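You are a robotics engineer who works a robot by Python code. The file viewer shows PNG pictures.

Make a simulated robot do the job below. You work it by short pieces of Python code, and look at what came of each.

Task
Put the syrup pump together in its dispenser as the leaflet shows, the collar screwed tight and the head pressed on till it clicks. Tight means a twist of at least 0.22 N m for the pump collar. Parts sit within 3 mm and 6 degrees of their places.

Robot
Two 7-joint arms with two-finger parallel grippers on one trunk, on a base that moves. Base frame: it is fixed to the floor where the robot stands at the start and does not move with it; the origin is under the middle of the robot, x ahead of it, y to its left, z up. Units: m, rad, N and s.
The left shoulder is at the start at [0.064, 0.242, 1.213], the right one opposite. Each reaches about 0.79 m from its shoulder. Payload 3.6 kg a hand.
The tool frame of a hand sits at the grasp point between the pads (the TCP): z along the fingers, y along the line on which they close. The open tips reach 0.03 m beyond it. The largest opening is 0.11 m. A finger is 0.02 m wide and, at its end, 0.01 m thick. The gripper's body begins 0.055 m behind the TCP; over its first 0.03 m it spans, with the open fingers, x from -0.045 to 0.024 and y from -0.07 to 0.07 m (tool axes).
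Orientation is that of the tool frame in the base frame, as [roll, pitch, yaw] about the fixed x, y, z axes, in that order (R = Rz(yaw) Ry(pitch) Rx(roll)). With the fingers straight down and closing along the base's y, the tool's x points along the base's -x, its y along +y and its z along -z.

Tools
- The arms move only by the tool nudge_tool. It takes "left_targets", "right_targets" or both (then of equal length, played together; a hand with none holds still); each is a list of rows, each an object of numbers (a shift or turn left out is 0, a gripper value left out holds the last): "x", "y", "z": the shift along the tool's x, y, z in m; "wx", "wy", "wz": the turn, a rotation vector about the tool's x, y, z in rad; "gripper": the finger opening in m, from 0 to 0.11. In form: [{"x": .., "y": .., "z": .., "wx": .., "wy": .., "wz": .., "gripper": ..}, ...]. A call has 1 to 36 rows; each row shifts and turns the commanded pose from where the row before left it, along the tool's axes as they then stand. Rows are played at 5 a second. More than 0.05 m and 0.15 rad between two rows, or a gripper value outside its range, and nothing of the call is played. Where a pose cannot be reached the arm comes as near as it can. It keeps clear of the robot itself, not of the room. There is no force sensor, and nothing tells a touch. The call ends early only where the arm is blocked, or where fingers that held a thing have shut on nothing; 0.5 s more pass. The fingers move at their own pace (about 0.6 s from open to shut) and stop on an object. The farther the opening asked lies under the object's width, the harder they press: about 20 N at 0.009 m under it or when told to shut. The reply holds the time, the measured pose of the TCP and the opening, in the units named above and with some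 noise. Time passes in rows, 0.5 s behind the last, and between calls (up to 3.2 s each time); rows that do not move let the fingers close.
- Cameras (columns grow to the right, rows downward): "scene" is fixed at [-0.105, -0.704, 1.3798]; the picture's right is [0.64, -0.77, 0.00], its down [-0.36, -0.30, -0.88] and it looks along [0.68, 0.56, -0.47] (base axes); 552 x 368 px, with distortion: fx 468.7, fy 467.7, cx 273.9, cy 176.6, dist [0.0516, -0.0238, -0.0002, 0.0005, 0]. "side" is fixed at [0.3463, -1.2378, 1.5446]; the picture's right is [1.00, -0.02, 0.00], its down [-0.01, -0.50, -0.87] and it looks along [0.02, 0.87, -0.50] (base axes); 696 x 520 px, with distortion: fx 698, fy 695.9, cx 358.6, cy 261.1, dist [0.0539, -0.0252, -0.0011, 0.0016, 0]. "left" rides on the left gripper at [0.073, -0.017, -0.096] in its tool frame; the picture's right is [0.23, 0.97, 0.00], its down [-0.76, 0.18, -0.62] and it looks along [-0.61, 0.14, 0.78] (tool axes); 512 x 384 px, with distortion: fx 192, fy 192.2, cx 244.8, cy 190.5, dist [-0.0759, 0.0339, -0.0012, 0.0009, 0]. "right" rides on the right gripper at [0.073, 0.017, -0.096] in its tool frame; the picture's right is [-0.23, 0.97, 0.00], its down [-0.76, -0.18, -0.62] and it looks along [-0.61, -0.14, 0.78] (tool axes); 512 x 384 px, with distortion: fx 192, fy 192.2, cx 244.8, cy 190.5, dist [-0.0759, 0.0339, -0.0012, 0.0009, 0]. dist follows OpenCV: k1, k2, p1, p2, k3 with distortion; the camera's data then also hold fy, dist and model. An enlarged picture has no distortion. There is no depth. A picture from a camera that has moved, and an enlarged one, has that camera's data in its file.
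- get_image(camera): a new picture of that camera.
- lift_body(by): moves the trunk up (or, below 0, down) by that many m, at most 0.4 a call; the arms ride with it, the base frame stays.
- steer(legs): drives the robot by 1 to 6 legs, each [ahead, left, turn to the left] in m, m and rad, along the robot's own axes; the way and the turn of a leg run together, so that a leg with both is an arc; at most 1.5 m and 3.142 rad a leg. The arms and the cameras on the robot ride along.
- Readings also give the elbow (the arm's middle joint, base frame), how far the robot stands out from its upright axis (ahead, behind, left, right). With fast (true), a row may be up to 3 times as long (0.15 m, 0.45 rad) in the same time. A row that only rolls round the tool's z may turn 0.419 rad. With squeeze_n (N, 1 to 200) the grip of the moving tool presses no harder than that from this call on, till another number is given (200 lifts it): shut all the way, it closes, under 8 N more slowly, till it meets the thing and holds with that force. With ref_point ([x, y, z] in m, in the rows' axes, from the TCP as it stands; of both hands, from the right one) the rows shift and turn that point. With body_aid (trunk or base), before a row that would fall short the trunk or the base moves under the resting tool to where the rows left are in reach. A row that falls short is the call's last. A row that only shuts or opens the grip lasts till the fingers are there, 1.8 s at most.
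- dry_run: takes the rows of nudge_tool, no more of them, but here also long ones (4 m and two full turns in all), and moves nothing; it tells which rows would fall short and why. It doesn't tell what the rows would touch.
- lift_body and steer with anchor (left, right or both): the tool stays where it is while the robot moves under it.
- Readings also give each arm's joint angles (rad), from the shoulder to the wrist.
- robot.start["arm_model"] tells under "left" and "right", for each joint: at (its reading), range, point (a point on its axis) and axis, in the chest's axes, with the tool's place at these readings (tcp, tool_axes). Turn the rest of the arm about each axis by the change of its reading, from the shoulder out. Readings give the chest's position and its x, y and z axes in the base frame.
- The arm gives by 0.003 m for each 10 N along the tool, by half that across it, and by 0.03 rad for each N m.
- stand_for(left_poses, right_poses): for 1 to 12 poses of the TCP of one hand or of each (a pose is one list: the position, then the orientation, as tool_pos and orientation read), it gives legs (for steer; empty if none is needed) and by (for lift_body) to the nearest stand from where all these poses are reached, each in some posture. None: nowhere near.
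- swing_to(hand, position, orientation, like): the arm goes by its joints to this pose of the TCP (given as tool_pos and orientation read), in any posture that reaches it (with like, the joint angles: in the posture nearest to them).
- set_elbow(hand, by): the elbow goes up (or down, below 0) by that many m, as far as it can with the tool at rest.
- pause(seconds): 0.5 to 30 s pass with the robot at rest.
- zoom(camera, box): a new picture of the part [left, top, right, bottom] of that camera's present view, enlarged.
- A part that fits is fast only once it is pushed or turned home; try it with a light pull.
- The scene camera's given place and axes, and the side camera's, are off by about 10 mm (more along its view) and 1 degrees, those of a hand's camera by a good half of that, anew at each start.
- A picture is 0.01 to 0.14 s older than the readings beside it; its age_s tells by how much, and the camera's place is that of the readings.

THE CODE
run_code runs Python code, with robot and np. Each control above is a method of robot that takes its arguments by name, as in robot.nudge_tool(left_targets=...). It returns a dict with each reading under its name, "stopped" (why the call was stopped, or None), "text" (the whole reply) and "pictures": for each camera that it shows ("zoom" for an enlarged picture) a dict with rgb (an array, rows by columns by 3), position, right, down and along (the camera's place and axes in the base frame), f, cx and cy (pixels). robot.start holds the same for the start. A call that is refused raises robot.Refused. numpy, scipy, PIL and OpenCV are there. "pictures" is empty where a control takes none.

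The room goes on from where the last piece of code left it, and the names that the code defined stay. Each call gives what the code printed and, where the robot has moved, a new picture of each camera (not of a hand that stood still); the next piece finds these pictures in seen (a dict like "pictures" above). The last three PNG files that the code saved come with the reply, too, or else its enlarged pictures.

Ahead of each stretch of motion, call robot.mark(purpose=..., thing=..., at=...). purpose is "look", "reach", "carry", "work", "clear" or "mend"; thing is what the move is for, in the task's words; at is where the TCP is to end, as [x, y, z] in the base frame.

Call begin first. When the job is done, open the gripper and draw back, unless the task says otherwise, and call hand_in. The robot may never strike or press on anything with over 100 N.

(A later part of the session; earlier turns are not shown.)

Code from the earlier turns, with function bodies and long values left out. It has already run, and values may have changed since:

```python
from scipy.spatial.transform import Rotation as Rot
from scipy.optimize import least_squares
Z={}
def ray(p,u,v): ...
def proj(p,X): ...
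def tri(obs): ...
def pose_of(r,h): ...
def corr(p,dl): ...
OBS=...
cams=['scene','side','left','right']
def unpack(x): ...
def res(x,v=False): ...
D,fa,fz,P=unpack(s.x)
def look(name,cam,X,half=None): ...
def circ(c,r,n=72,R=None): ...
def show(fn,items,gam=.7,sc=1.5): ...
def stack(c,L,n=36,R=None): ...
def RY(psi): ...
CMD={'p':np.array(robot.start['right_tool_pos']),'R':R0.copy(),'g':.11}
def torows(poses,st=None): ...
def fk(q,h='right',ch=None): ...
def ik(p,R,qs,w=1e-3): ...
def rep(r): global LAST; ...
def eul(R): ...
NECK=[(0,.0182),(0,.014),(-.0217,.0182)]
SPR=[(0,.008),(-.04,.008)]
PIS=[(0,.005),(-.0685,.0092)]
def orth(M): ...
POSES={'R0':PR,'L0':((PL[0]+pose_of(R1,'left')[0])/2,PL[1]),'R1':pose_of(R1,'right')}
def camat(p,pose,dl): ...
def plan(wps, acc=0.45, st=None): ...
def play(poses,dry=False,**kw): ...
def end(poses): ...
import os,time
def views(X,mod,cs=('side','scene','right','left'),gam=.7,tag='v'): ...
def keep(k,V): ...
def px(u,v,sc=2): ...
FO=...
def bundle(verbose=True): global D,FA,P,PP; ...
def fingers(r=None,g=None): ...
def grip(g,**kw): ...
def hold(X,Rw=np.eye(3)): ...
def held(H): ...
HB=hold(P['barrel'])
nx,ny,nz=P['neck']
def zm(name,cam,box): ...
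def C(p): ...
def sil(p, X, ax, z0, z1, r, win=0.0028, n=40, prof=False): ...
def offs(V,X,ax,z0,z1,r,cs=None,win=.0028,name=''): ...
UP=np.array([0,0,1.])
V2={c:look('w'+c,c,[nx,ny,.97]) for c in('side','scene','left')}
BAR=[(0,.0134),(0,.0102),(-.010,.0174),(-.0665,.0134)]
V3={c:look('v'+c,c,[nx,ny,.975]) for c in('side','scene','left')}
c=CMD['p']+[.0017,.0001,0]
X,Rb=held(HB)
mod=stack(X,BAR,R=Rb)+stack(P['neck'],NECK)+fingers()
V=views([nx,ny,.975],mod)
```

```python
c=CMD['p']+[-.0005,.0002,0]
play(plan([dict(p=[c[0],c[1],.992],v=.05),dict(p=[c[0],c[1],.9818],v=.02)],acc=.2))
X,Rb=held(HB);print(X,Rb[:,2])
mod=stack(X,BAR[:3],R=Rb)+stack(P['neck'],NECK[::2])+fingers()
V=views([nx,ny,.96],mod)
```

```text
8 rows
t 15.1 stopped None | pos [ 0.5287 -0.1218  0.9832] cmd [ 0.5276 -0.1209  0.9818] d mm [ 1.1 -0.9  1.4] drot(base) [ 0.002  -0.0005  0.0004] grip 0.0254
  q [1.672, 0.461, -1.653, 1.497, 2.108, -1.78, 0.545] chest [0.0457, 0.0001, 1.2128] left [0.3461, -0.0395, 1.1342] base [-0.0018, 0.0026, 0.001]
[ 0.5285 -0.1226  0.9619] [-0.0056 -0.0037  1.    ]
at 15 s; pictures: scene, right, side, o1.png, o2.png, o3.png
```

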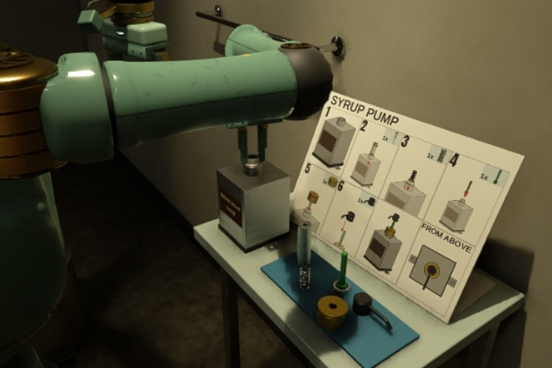

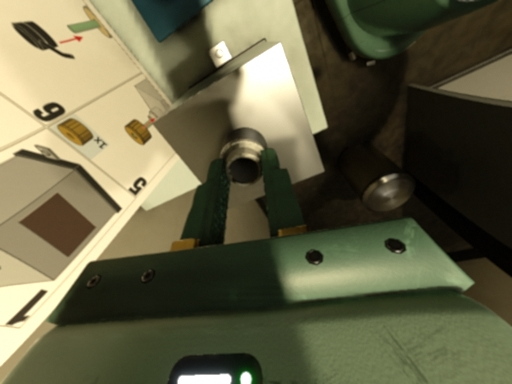

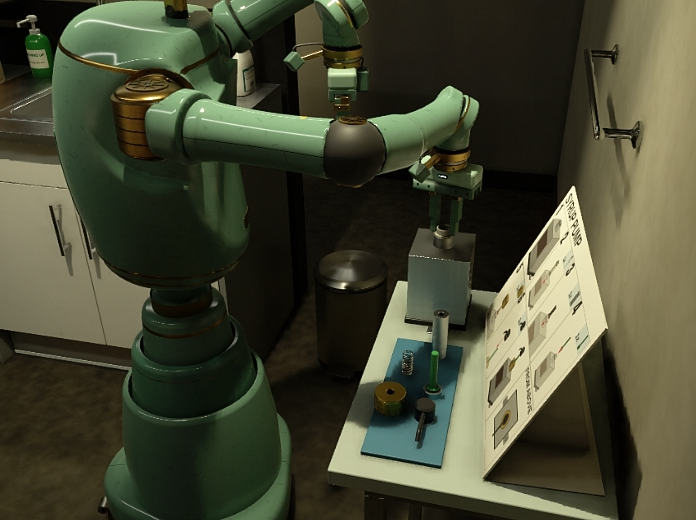

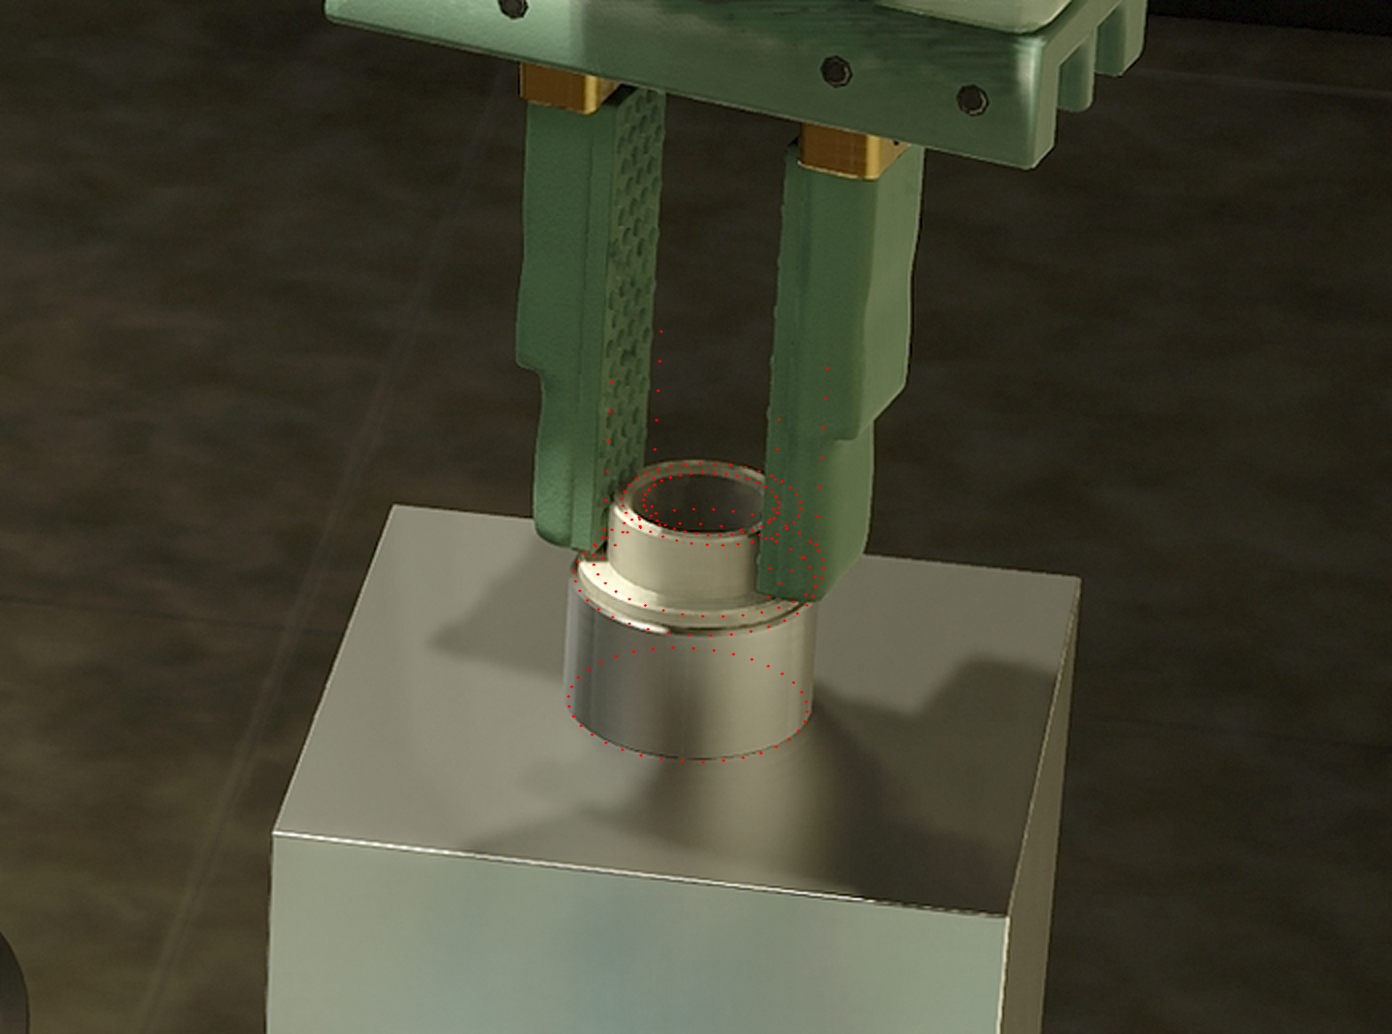

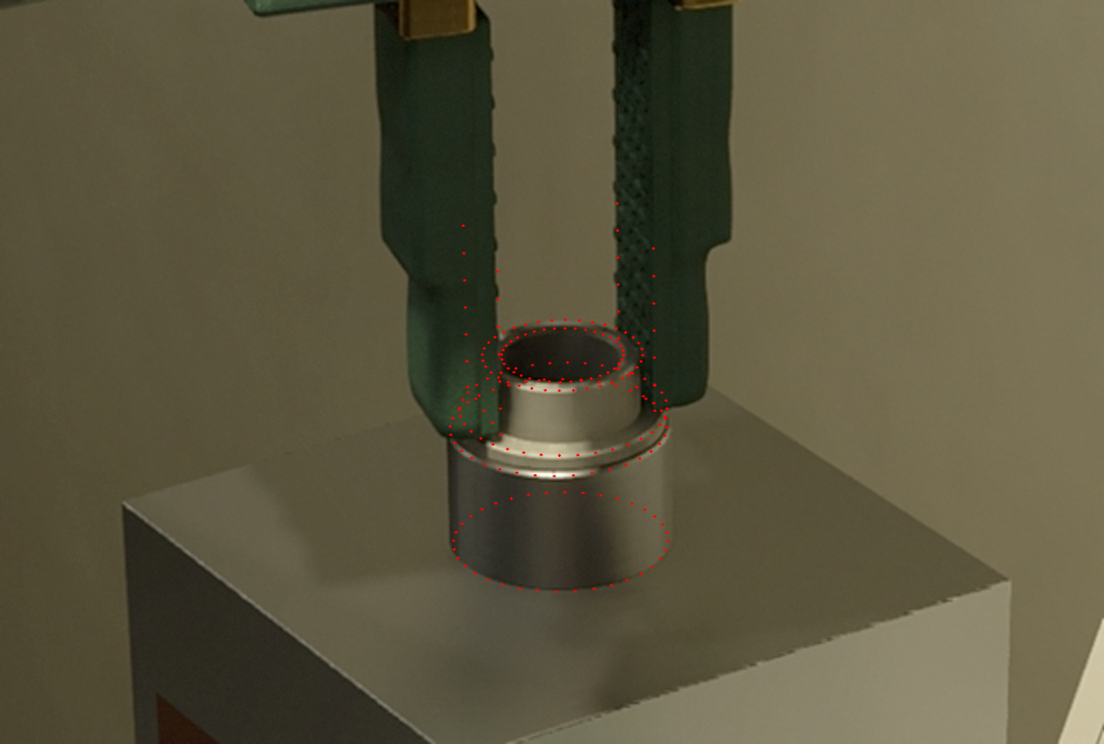

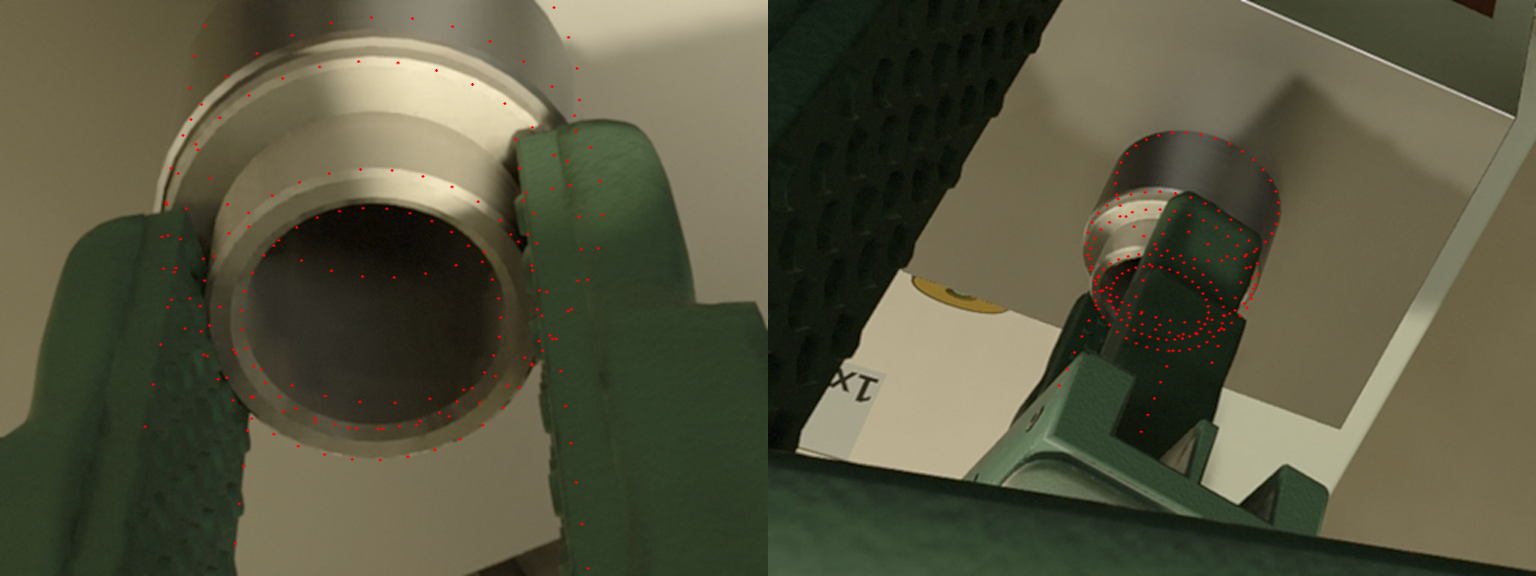

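```python
robot.mark(purpose='clear',thing='pump barrel',at=[float(nx),float(ny),1.01])
grip(.036)
sx,sy,sz=P['spring'];c=CMD['p'].copy()
robot.mark(purpose='reach',thing='spring',at=[float(sx),float(sy),.848])
play(plan([dict(p=[c[0],c[1],1.022],b=.018,v=.12),dict(p=[sx,sy,.975],b=.06),dict(p=[sx,sy,.875],v=.18),dict(p=[sx,sy,.848],v=.05)],acc=.35))
SP=np.array([sx,sy,.829])
mod=stack(SP,SPR,24)+fingers()
V=views(SP,mod,gam=.6)
```

```text
t 15.9 stopped None | pos [ 0.5273 -0.1206  0.9819] cmd [ 0.5276 -0.1209  0.9818] d mm [-0.3  0.3  0.1] drot(base) [-0.0003 -0.0005  0.0024] grip 0.0366
  q [1.667, 0.459, -1.653, 1.499, 2.103, -1.777, 0.545] chest [0.0458, 0.0001, 1.2127] left [0.3462, -0.0395, 1.1342] base [-0.0018, 0.0026, 0.001]
14 rows
t 19.0 stopped None | pos [ 0.4476 -0.3192  0.8469] cmd [ 0.448  -0.3185  0.848 ] d mm [-0.4 -0.7 -1.1] drot(base) [ 0.0022  0.0017 -0.0006] grip 0.0366
  q [1.333, 1.021, -1.653, 1.766, 1.719, -1.457, 0.173] chest [0.0461, -0.0, 1.2127] left [0.3464, -0.0396, 1.134] base [-0.0018, 0.0026, 0.001]
at 19 s; pictures: scene, right, side, o1.png, o2.png, o3.png
```

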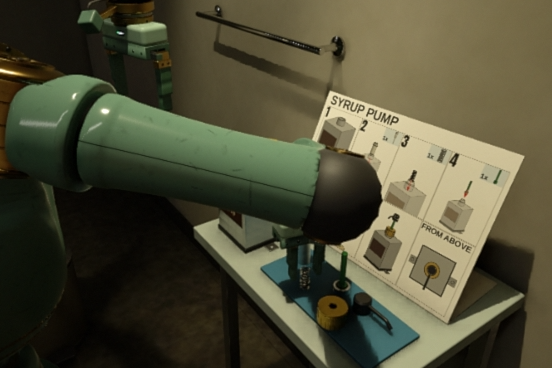

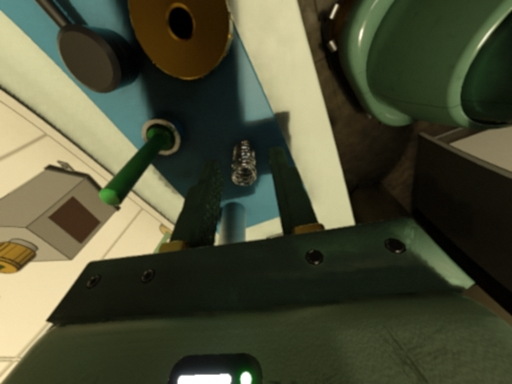

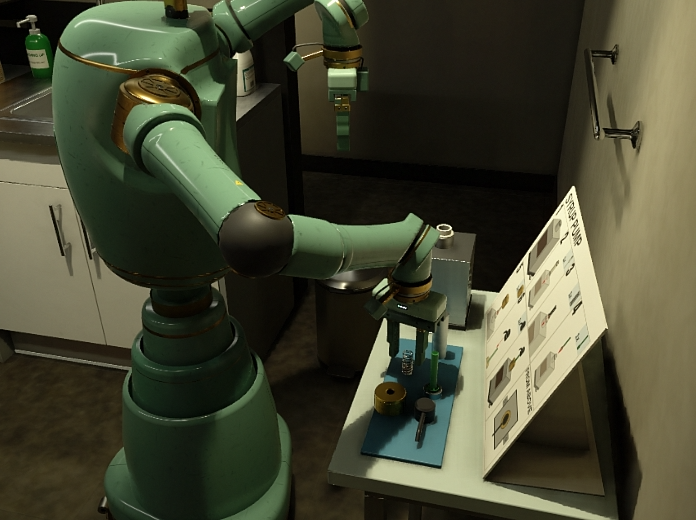

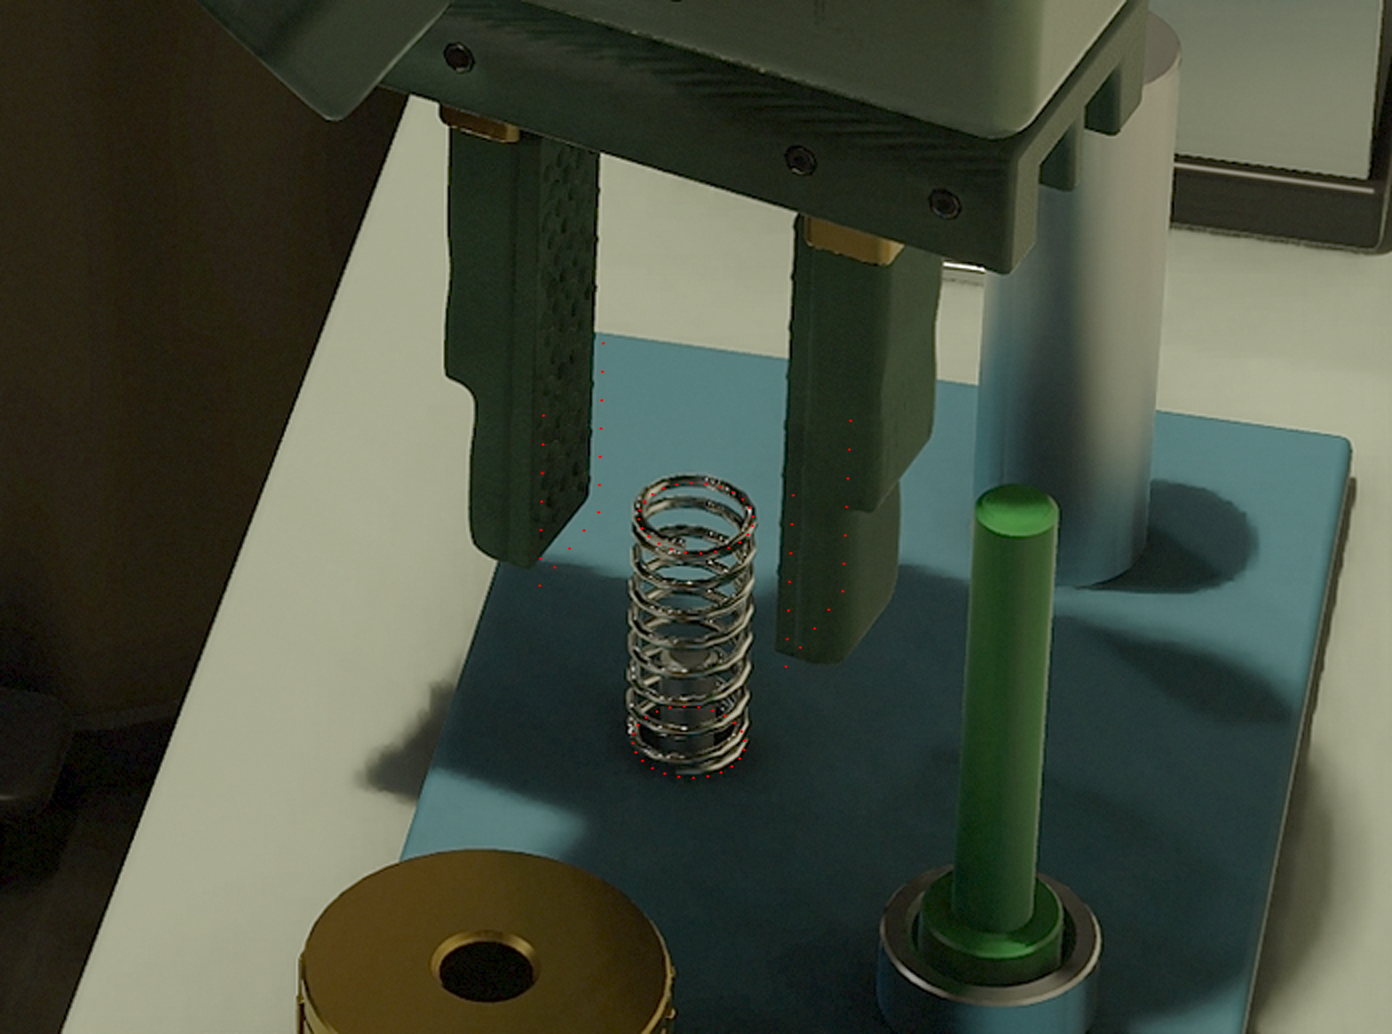

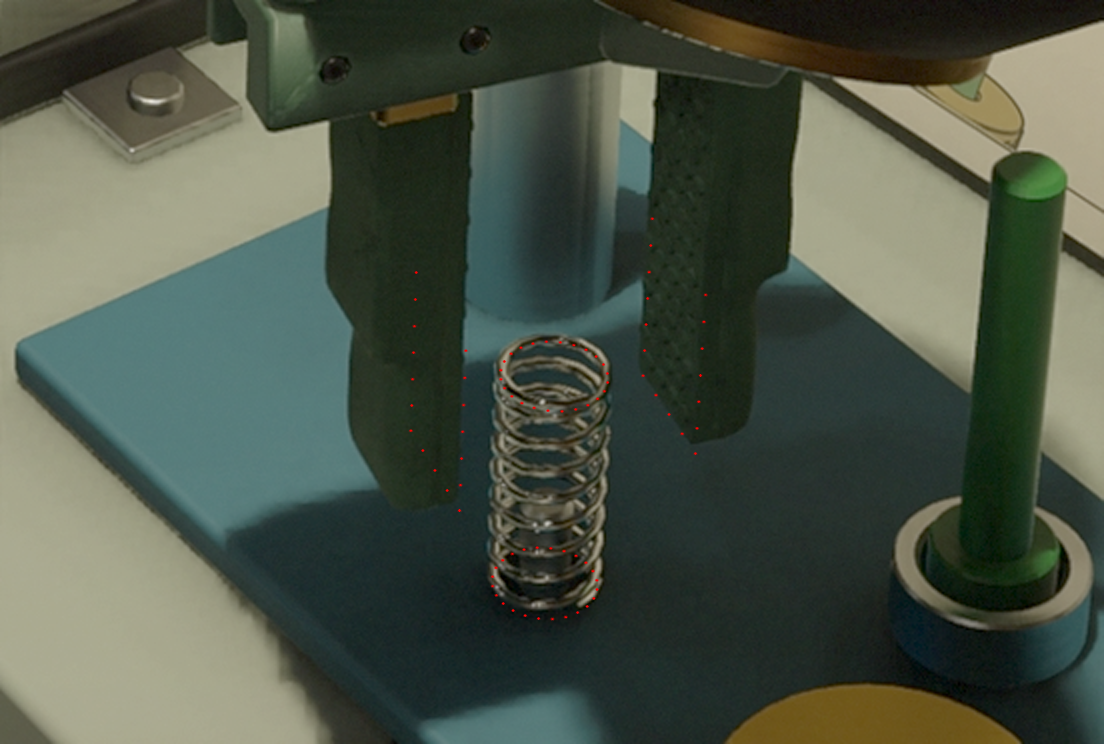

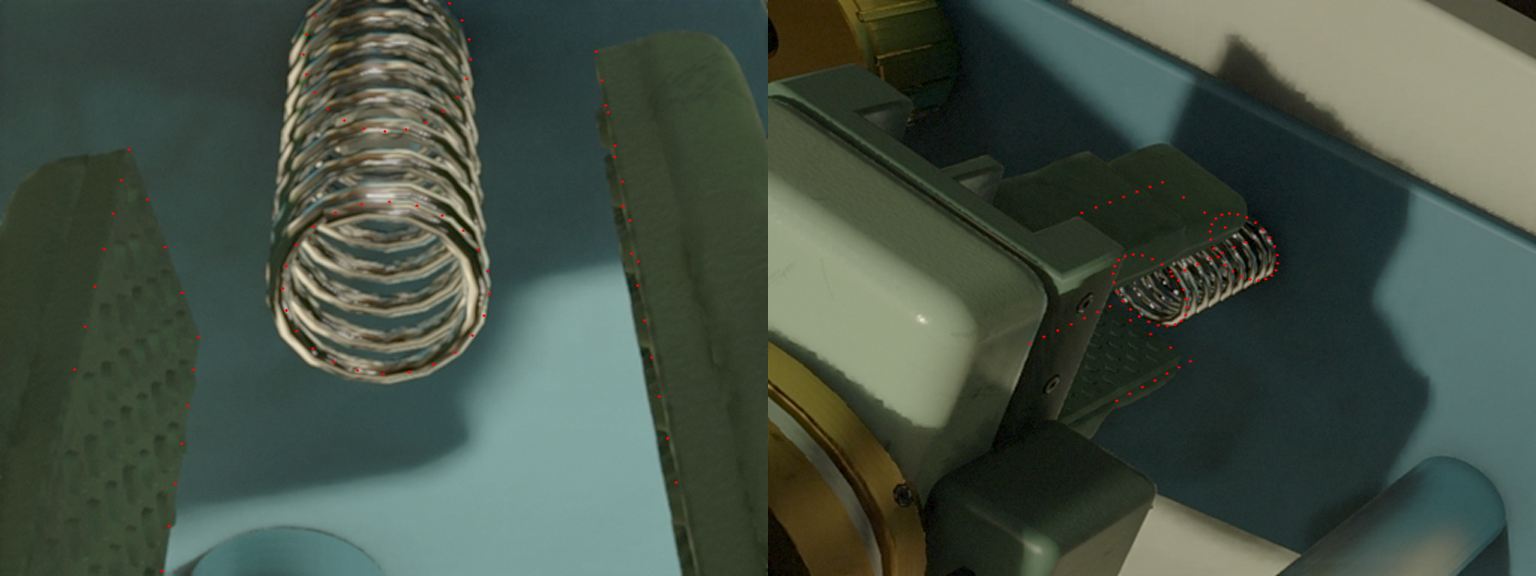

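```python
keep('R3',V);h=LAST['right_grip_width']/2
FO+=[('R3','R3side',1,h)+px(531,569),('R3','R3side',-1,h)+px(589,497),('R3','R3side',1,-h)+px(776,651),
('R3','R3scene',1,h)+px(457,500),('R3','R3scene',1,-h)+px(694,444),('R3','R3scene',-1,-h)+px(639,364)]
COL=[(0,.0235),(0,.0068),(-.03,.0235)];HEAD=[(0,.012),(-.003,.015),(-.0265,.015)]
mod=stack(P['piston'],PIS)+stack(P['collar'],COL)+stack(P['head'],HEAD)
W3={n:look('R3'+n,'right',P[n],k) for n,k in(('piston',6),('collar',4),('head',4))}
for p in W3.values():p['pk']='R3'
nb=look('nb','side',[nx,ny,.96]);time.sleep(.05)
show('o1.png',[(W3['piston'],mod)],sc=2);show('o2.png',[(W3['collar'],mod),(W3['head'],mod)],sc=2)
BT=np.array([nx,ny,.9617]);show('o3.png',[(nb,stack(BT,BAR[:3]))],sc=2)
```

```text
at 19 s; pictures: o1.png, o3.png
```

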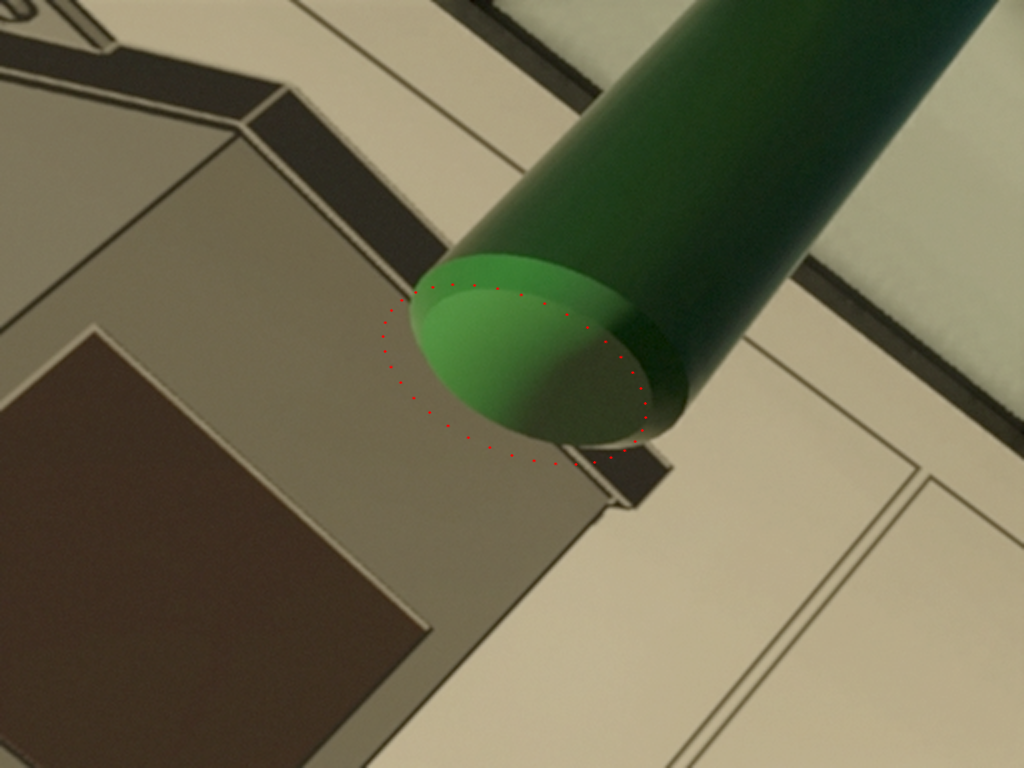

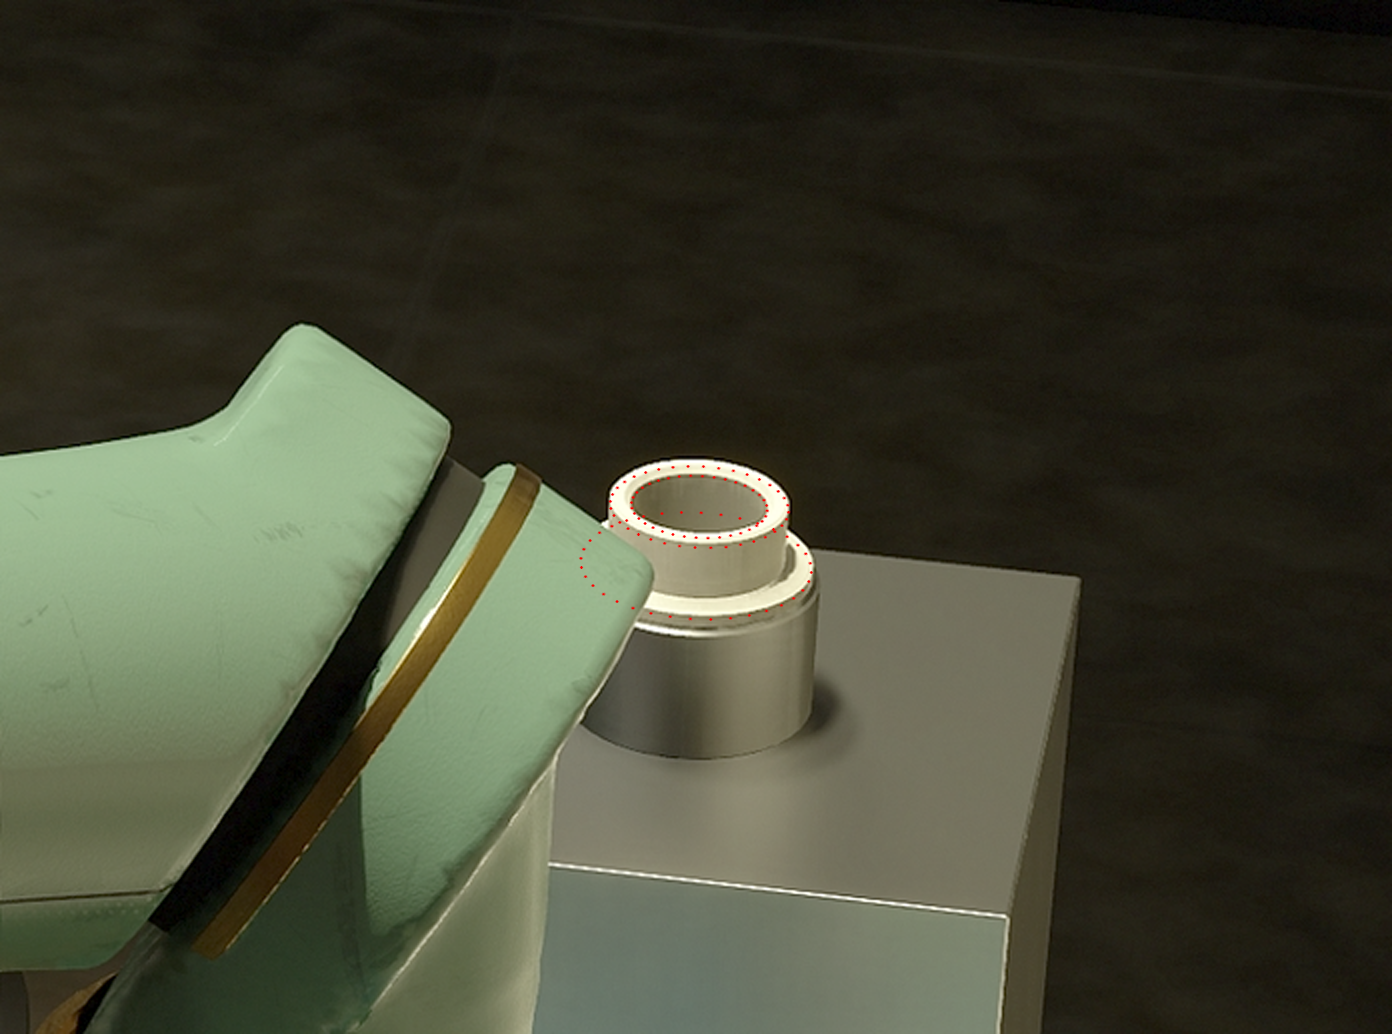

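View /workdir/runs/start0/o2.png

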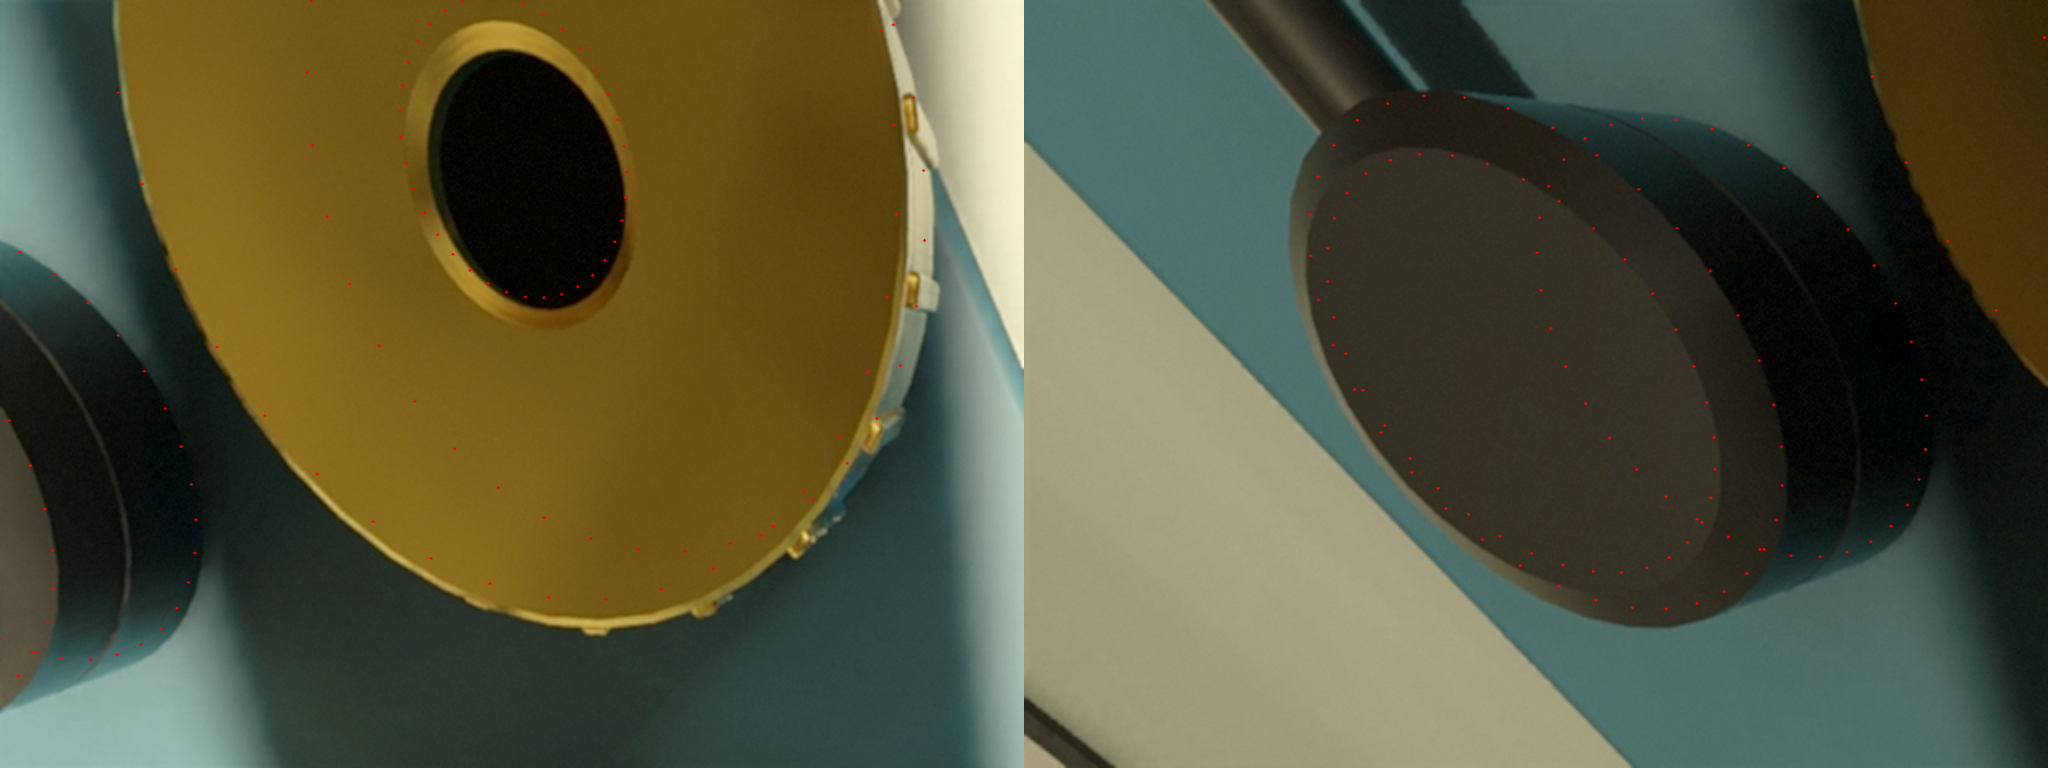

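```python
for n,du,dv in(('piston',10,-3.7),('collar',3.5,13.5),('head',-4,3)):
    u,v=proj(C(W3[n]),P[n])[0];OBS[n]+=[('R3'+n,u+du,v+dv)]
import inspect
def bundle(verbose=True):
    global D,P,PP,FA
    names=list(OBS);pk=list(POSES)
    def unpack(x):
        D={c:x[6*i:6*i+6] for i,c in enumerate(cams)};P={n:x[27+3*i:30+3*i] for i,n in enumerate(names)}
        o=27+3*len(names);dp={k:x[o+6*i:o+6*i+6] for i,k in enumerate(pk)}
        PP={k:(POSES[k][0]+dp[k][:3],Rot.from_rotvec(dp[k][3:]).as_matrix()@POSES[k][1]) for k in pk}
        return D,x[24:27],P,dp,PP
    def res(x,v=False):
        D,(fa,fz,fo),P,dp,PP=unpack(x);r=[];cc={}
        def cam(z):
            if z not in cc:cc[z]=camat(Z[z],PP.get(Z[z].get('pk')),D[Z[z]['cam']])
            return cc[z]
        for c in cams:
            s=1 if c in('scene','side') else .55
            r+=list(D[c][:3]/(np.array([.007,.007,.014])*s))+list(D[c][3:]/(.012*s))
        for k in pk:r+=list(dp[k][:3]/.0006)+list(dp[k][3:]/.002)
        for n in names:
            for z,u,w in OBS[n]:
                e=proj(cam(z),P[n])[0]-[u,w];r+=list(e/(2.5 if z[:2]=='R3' else 1.2))
                if v and abs(e).max()>2:print(n,z,e.round(1))
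        for k,z,s,y,u,w in FO:
            t,R=PP[k];e=proj(cam(z),t+R@[s*fa,y+np.sign(y)*fo,fz])[0]-[u,w];r+=list(e/1.5)
            if v and abs(e).max()>2:print('F',z,e.round(1))
        r+=[(fa-.0095)/.001,(fz-.03)/.001,fo/.001]
        r+=[(P[k][2]-P['A'][2])/.0002 for k in 'BCD']+[(P[k][2]-P['m1'][2])/.0004 for k in('m2','m3')]+[(P['btl'][2]-P['btr'][2])/.0003]
        r+=list((P['neck'][:2]-sum(P[k][:2] for k in 'ABCD')/4)/.0002)
        return np.array(r)
    x0=np.r_[np.concatenate([D[c] for c in cams]),FA,np.concatenate([P[n] for n in names]),np.zeros(6*len(pk))]
    s=least_squares(res,x0,x_scale=.01,loss='soft_l1');res(s.x,verbose);D,FA,P,dp,PP=unpack(s.x)
    sd=np.sqrt(np.diag(np.linalg.inv(s.jac.T@s.jac)))
    print(D,FA,dp,'cost',s.cost)
    for i,n in enumerate(names[:14]):print(n,P[n],sd[27+3*i:30+3*i])
bundle()
t,R=PP['R3'];print('true TCP',t,'spring in tool',R.T@(P['spring']-t))
```

```text
C n_r [-2.  -0.4]
neck r1n [0.2 2.1]
head R3head [ 2.9 -0.3]
bbr c [-2.8 -1.3]
m1 m_si [-0.9 -2.1]
F f_l2 [ 1.2 -2.1]
F f_scene [-2.   0.2]
{'scene': array([ 0.0016,  0.0033,  0.0122, -0.0047, -0.0046, -0.0082]), 'side': array([ 0.0053,  0.0028, -0.0088, -0.0024, -0.0054,  0.0047]), 'left': array([-0.0045,  0.0014,  0.005 , -0.0074, -0.0066, -0.0083]), 'right': array([ 0.0007, -0.0014,  0.0032, -0.0021, -0.0027, -0.0016])} [0.0095 0.0298 0.0008] {'R0': array([-0.0001, -0.0007, -0.0013, -0.0023,  0.0002, -0.0003]), 'L0': array([-0.0002,  0.0004,  0.    , -0.0005, -0.0003, -0.0008]), 'R1': array([ 0.0001,  0.    ,  0.0002, -0.0001,  0.0015,  0.    ]), 'R2': array([ 0.001 ,  0.0001, -0.0003, -0.0001, -0.0004,  0.0001]), 'R3': array([-0.0003,  0.    ,  0.0018,  0.0012,  0.0003, -0.0003])} cost 43.28233564924424
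A [ 0.4886 -0.0561  0.9278] [0.0006 0.0007 0.0012]
B [ 0.4606 -0.1613  0.9278] [0.0006 0.0007 0.0012]
C [ 0.5657 -0.1894  0.9278] [0.0006 0.0006 0.0012]
D [ 0.5941 -0.0838  0.9278] [0.0008 0.0008 0.0012]
neck [ 0.5272 -0.1227  0.9492] [0.0006 0.0006 0.0012]
barrel [ 0.5077 -0.2724  0.9435] [0.0005 0.0004 0.0011]
collar [ 0.4147 -0.4007  0.8181] [0.0006 0.0005 0.0013]
piston [ 0.4855 -0.3746  0.8729] [0.0005 0.0005 0.0012]
head [ 0.4667 -0.4272  0.8154] [0.0006 0.0006 0.0013]
spring [ 0.4489 -0.3183  0.83  ] [0.0006 0.0005 0.0013]
btl [ 0.7351 -0.1616  1.0579] [0.0012 0.0013 0.0013]
btr [ 0.6559 -0.5728  1.0579] [0.0011 0.0009 0.0013]
bbr [ 0.5362 -0.5491  0.7839] [0.0009 0.001  0.0016]
m1 [ 0.4801 -0.5272  0.7868] [0.0008 0.0009 0.0014]
true TCP [ 0.4473 -0.3192  0.8487] spring in tool [-0.0015 -0.001   0.0186]
at 19 s; pictures: none, as the robot has not moved
```

```python
c=CMD['p']+[.0014,.0008,-.0005]
play([(c,CMD['R'],.027),(c,CMD['R'],0.)],squeeze_n=10)
SP=P['spring']-[0,0,.001]
mod=stack(SP,SPR,24)+fingers()
V=views(SP,mod,gam=.6,cs=('side','scene','right'))
```

```text
2 rows
t 20.6 stopped None | pos [ 0.4501 -0.3186  0.8476] cmd [ 0.4494 -0.3177  0.8475] d mm [ 0.7 -0.9  0.1] drot(base) [0.0009 0.0036 0.0024] grip 0.017
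  q [1.347, 1.009, -1.679, 1.751, 1.721, -1.44, 0.164] chest [0.0452, 0.0007, 1.2167] left [0.3464, -0.0396, 1.1338] base [-0.0018, 0.0026, 0.001]
at 21 s; pictures: scene, right, side, o1.png, o2.png, o3.png
```

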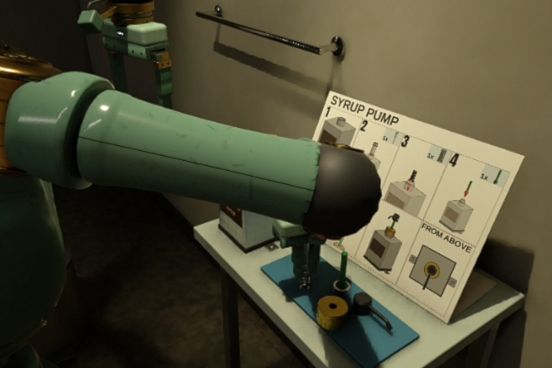

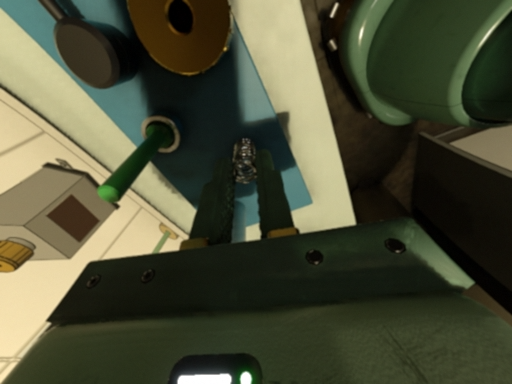

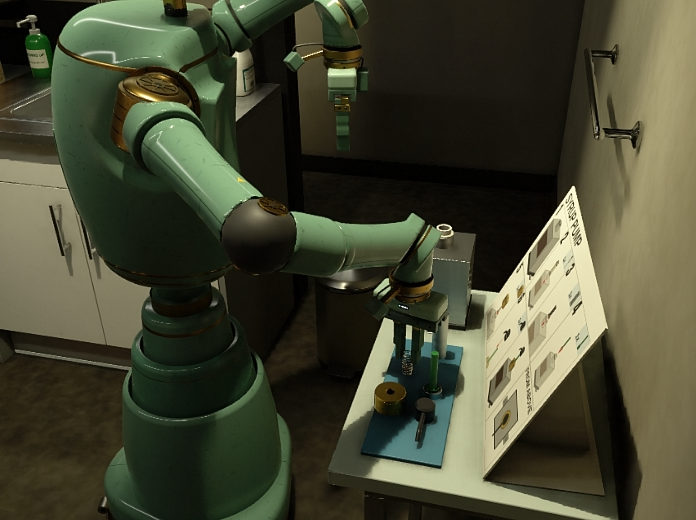

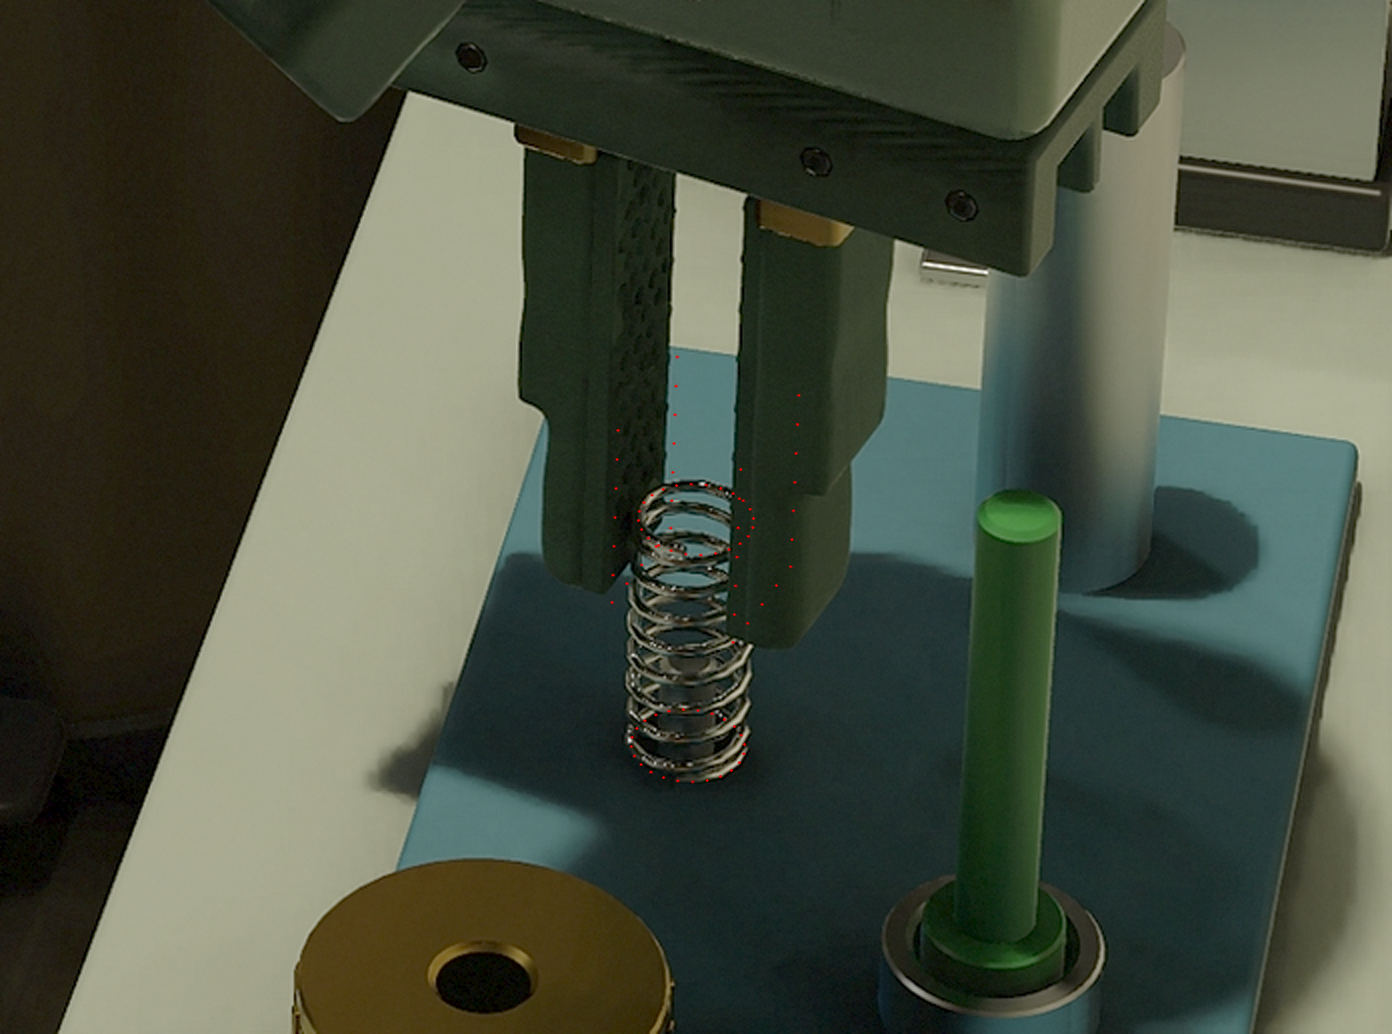

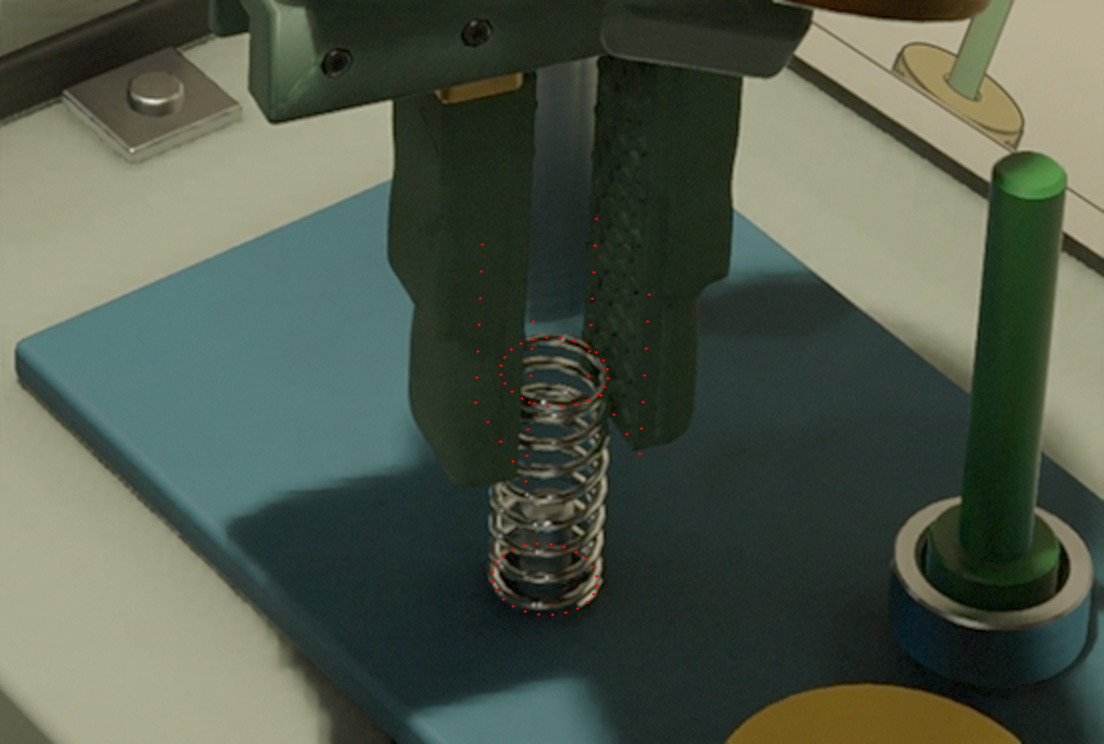

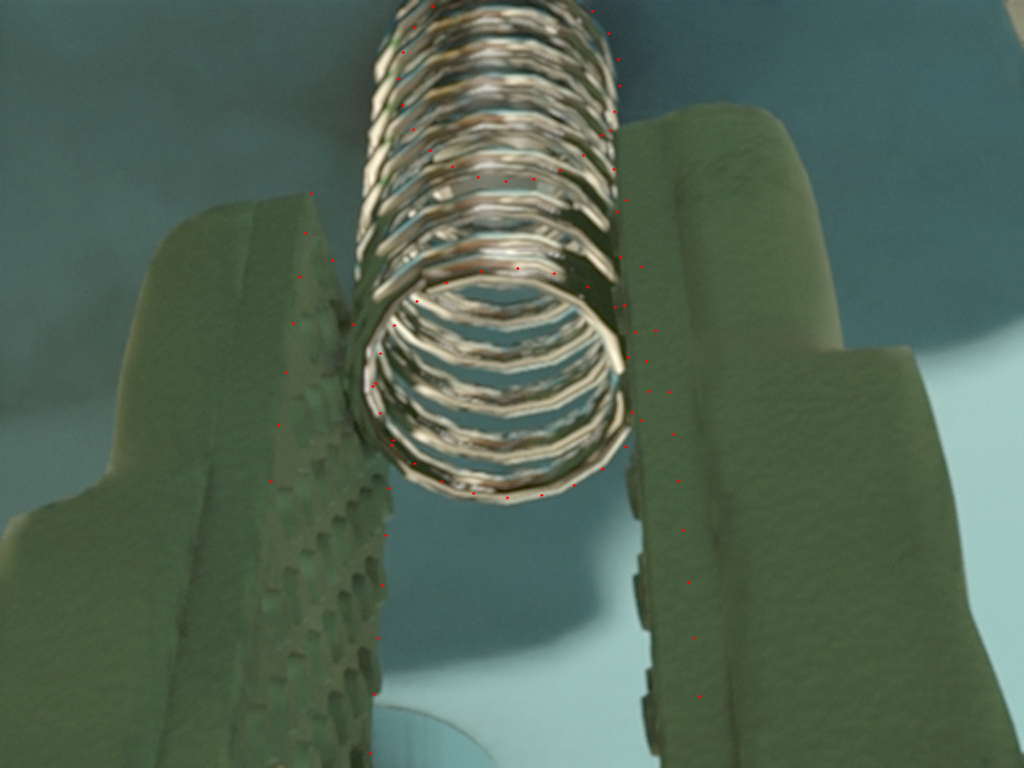

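```python
nx,ny,nz=P['neck'];BT=np.array([nx,ny,nz+.0128])
HS=(np.array([-.0004,0,.0193]),hold(SP)[1])
robot.mark(purpose='carry',thing='spring',at=[float(nx),float(ny),.994])
c=CMD['p'].copy()
play(plan([dict(p=c+[0,0,.025],v=.07),dict(p=[c[0],c[1],.995],b=.06,v=.2),dict(p=[.5275,-.1219,1.055],b=.014,v=.2),dict(p=[.5275,-.1219,1.028],v=.05)],acc=.35))
X,Rb=held(HS);print(X,Rb[:,2])
mod=stack(X,SPR,24,R=Rb)+stack(BT,BAR[:2])+fingers()
V=views([nx,ny,.975],mod)
offs(V,X,Rb[:,2],-.039,-.025,.0082,name='spring',cs=['side','scene','left']);offs(V,BT,UP,-.0015,-.0005,.0100,name='bore',win=.0012,cs=['side','scene','left']);
```

```text
14 rows
t 23.7 stopped None | pos [ 0.5274 -0.1224  1.029 ] cmd [ 0.5275 -0.1219  1.028 ] d mm [-0.1 -0.5  1. ] drot(base) [0.0014 0.0045 0.0024] grip 0.017
  q [1.747, 0.463, -1.628, 1.501, 2.218, -1.869, 0.583] chest [0.0454, 0.0009, 1.2167] left [0.3465, -0.0394, 1.134] base [-0.0018, 0.0026, 0.001]
[ 0.5275 -0.122   1.0097] [ 0.0009 -0.0005  1.    ]
  spring side: lat [ 0.99 -0.16] off -0.64 r 8.56 edges [-9.2   7.92] str [11.  13.5]
  spring scene: lat [ 0.68 -0.73] off -0.46 r 8.10 edges [-8.56  7.64] str [3.8 5.2]
  spring left: lat [-0.24 -0.97] off 1.74 r 7.50 edges [-5.76  9.24] str [2.6 8. ]
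   spring -> d mm [-1.24 -1.17] abs [ 0.5262 -0.1232  0.9777]
  bore side: lat [ 0.99 -0.15] off -0.16 r 10.12 edges [-10.28   9.96] str [24.1  7.2]
  bore scene: lat [ 0.68 -0.73] off -0.10 r 10.22 edges [-10.32  10.12] str [10.2  6.5]
  bore left: lat [-0.25 -0.97] off -0.26 r 10.74 edges [-11.    10.48] str [ 7.  15.5]
   bore -> d mm [-0.05  0.22] abs [ 0.5271 -0.1224  0.961 ]
at 24 s; pictures: scene, right, side, o1.png, o2.png, o3.png
```

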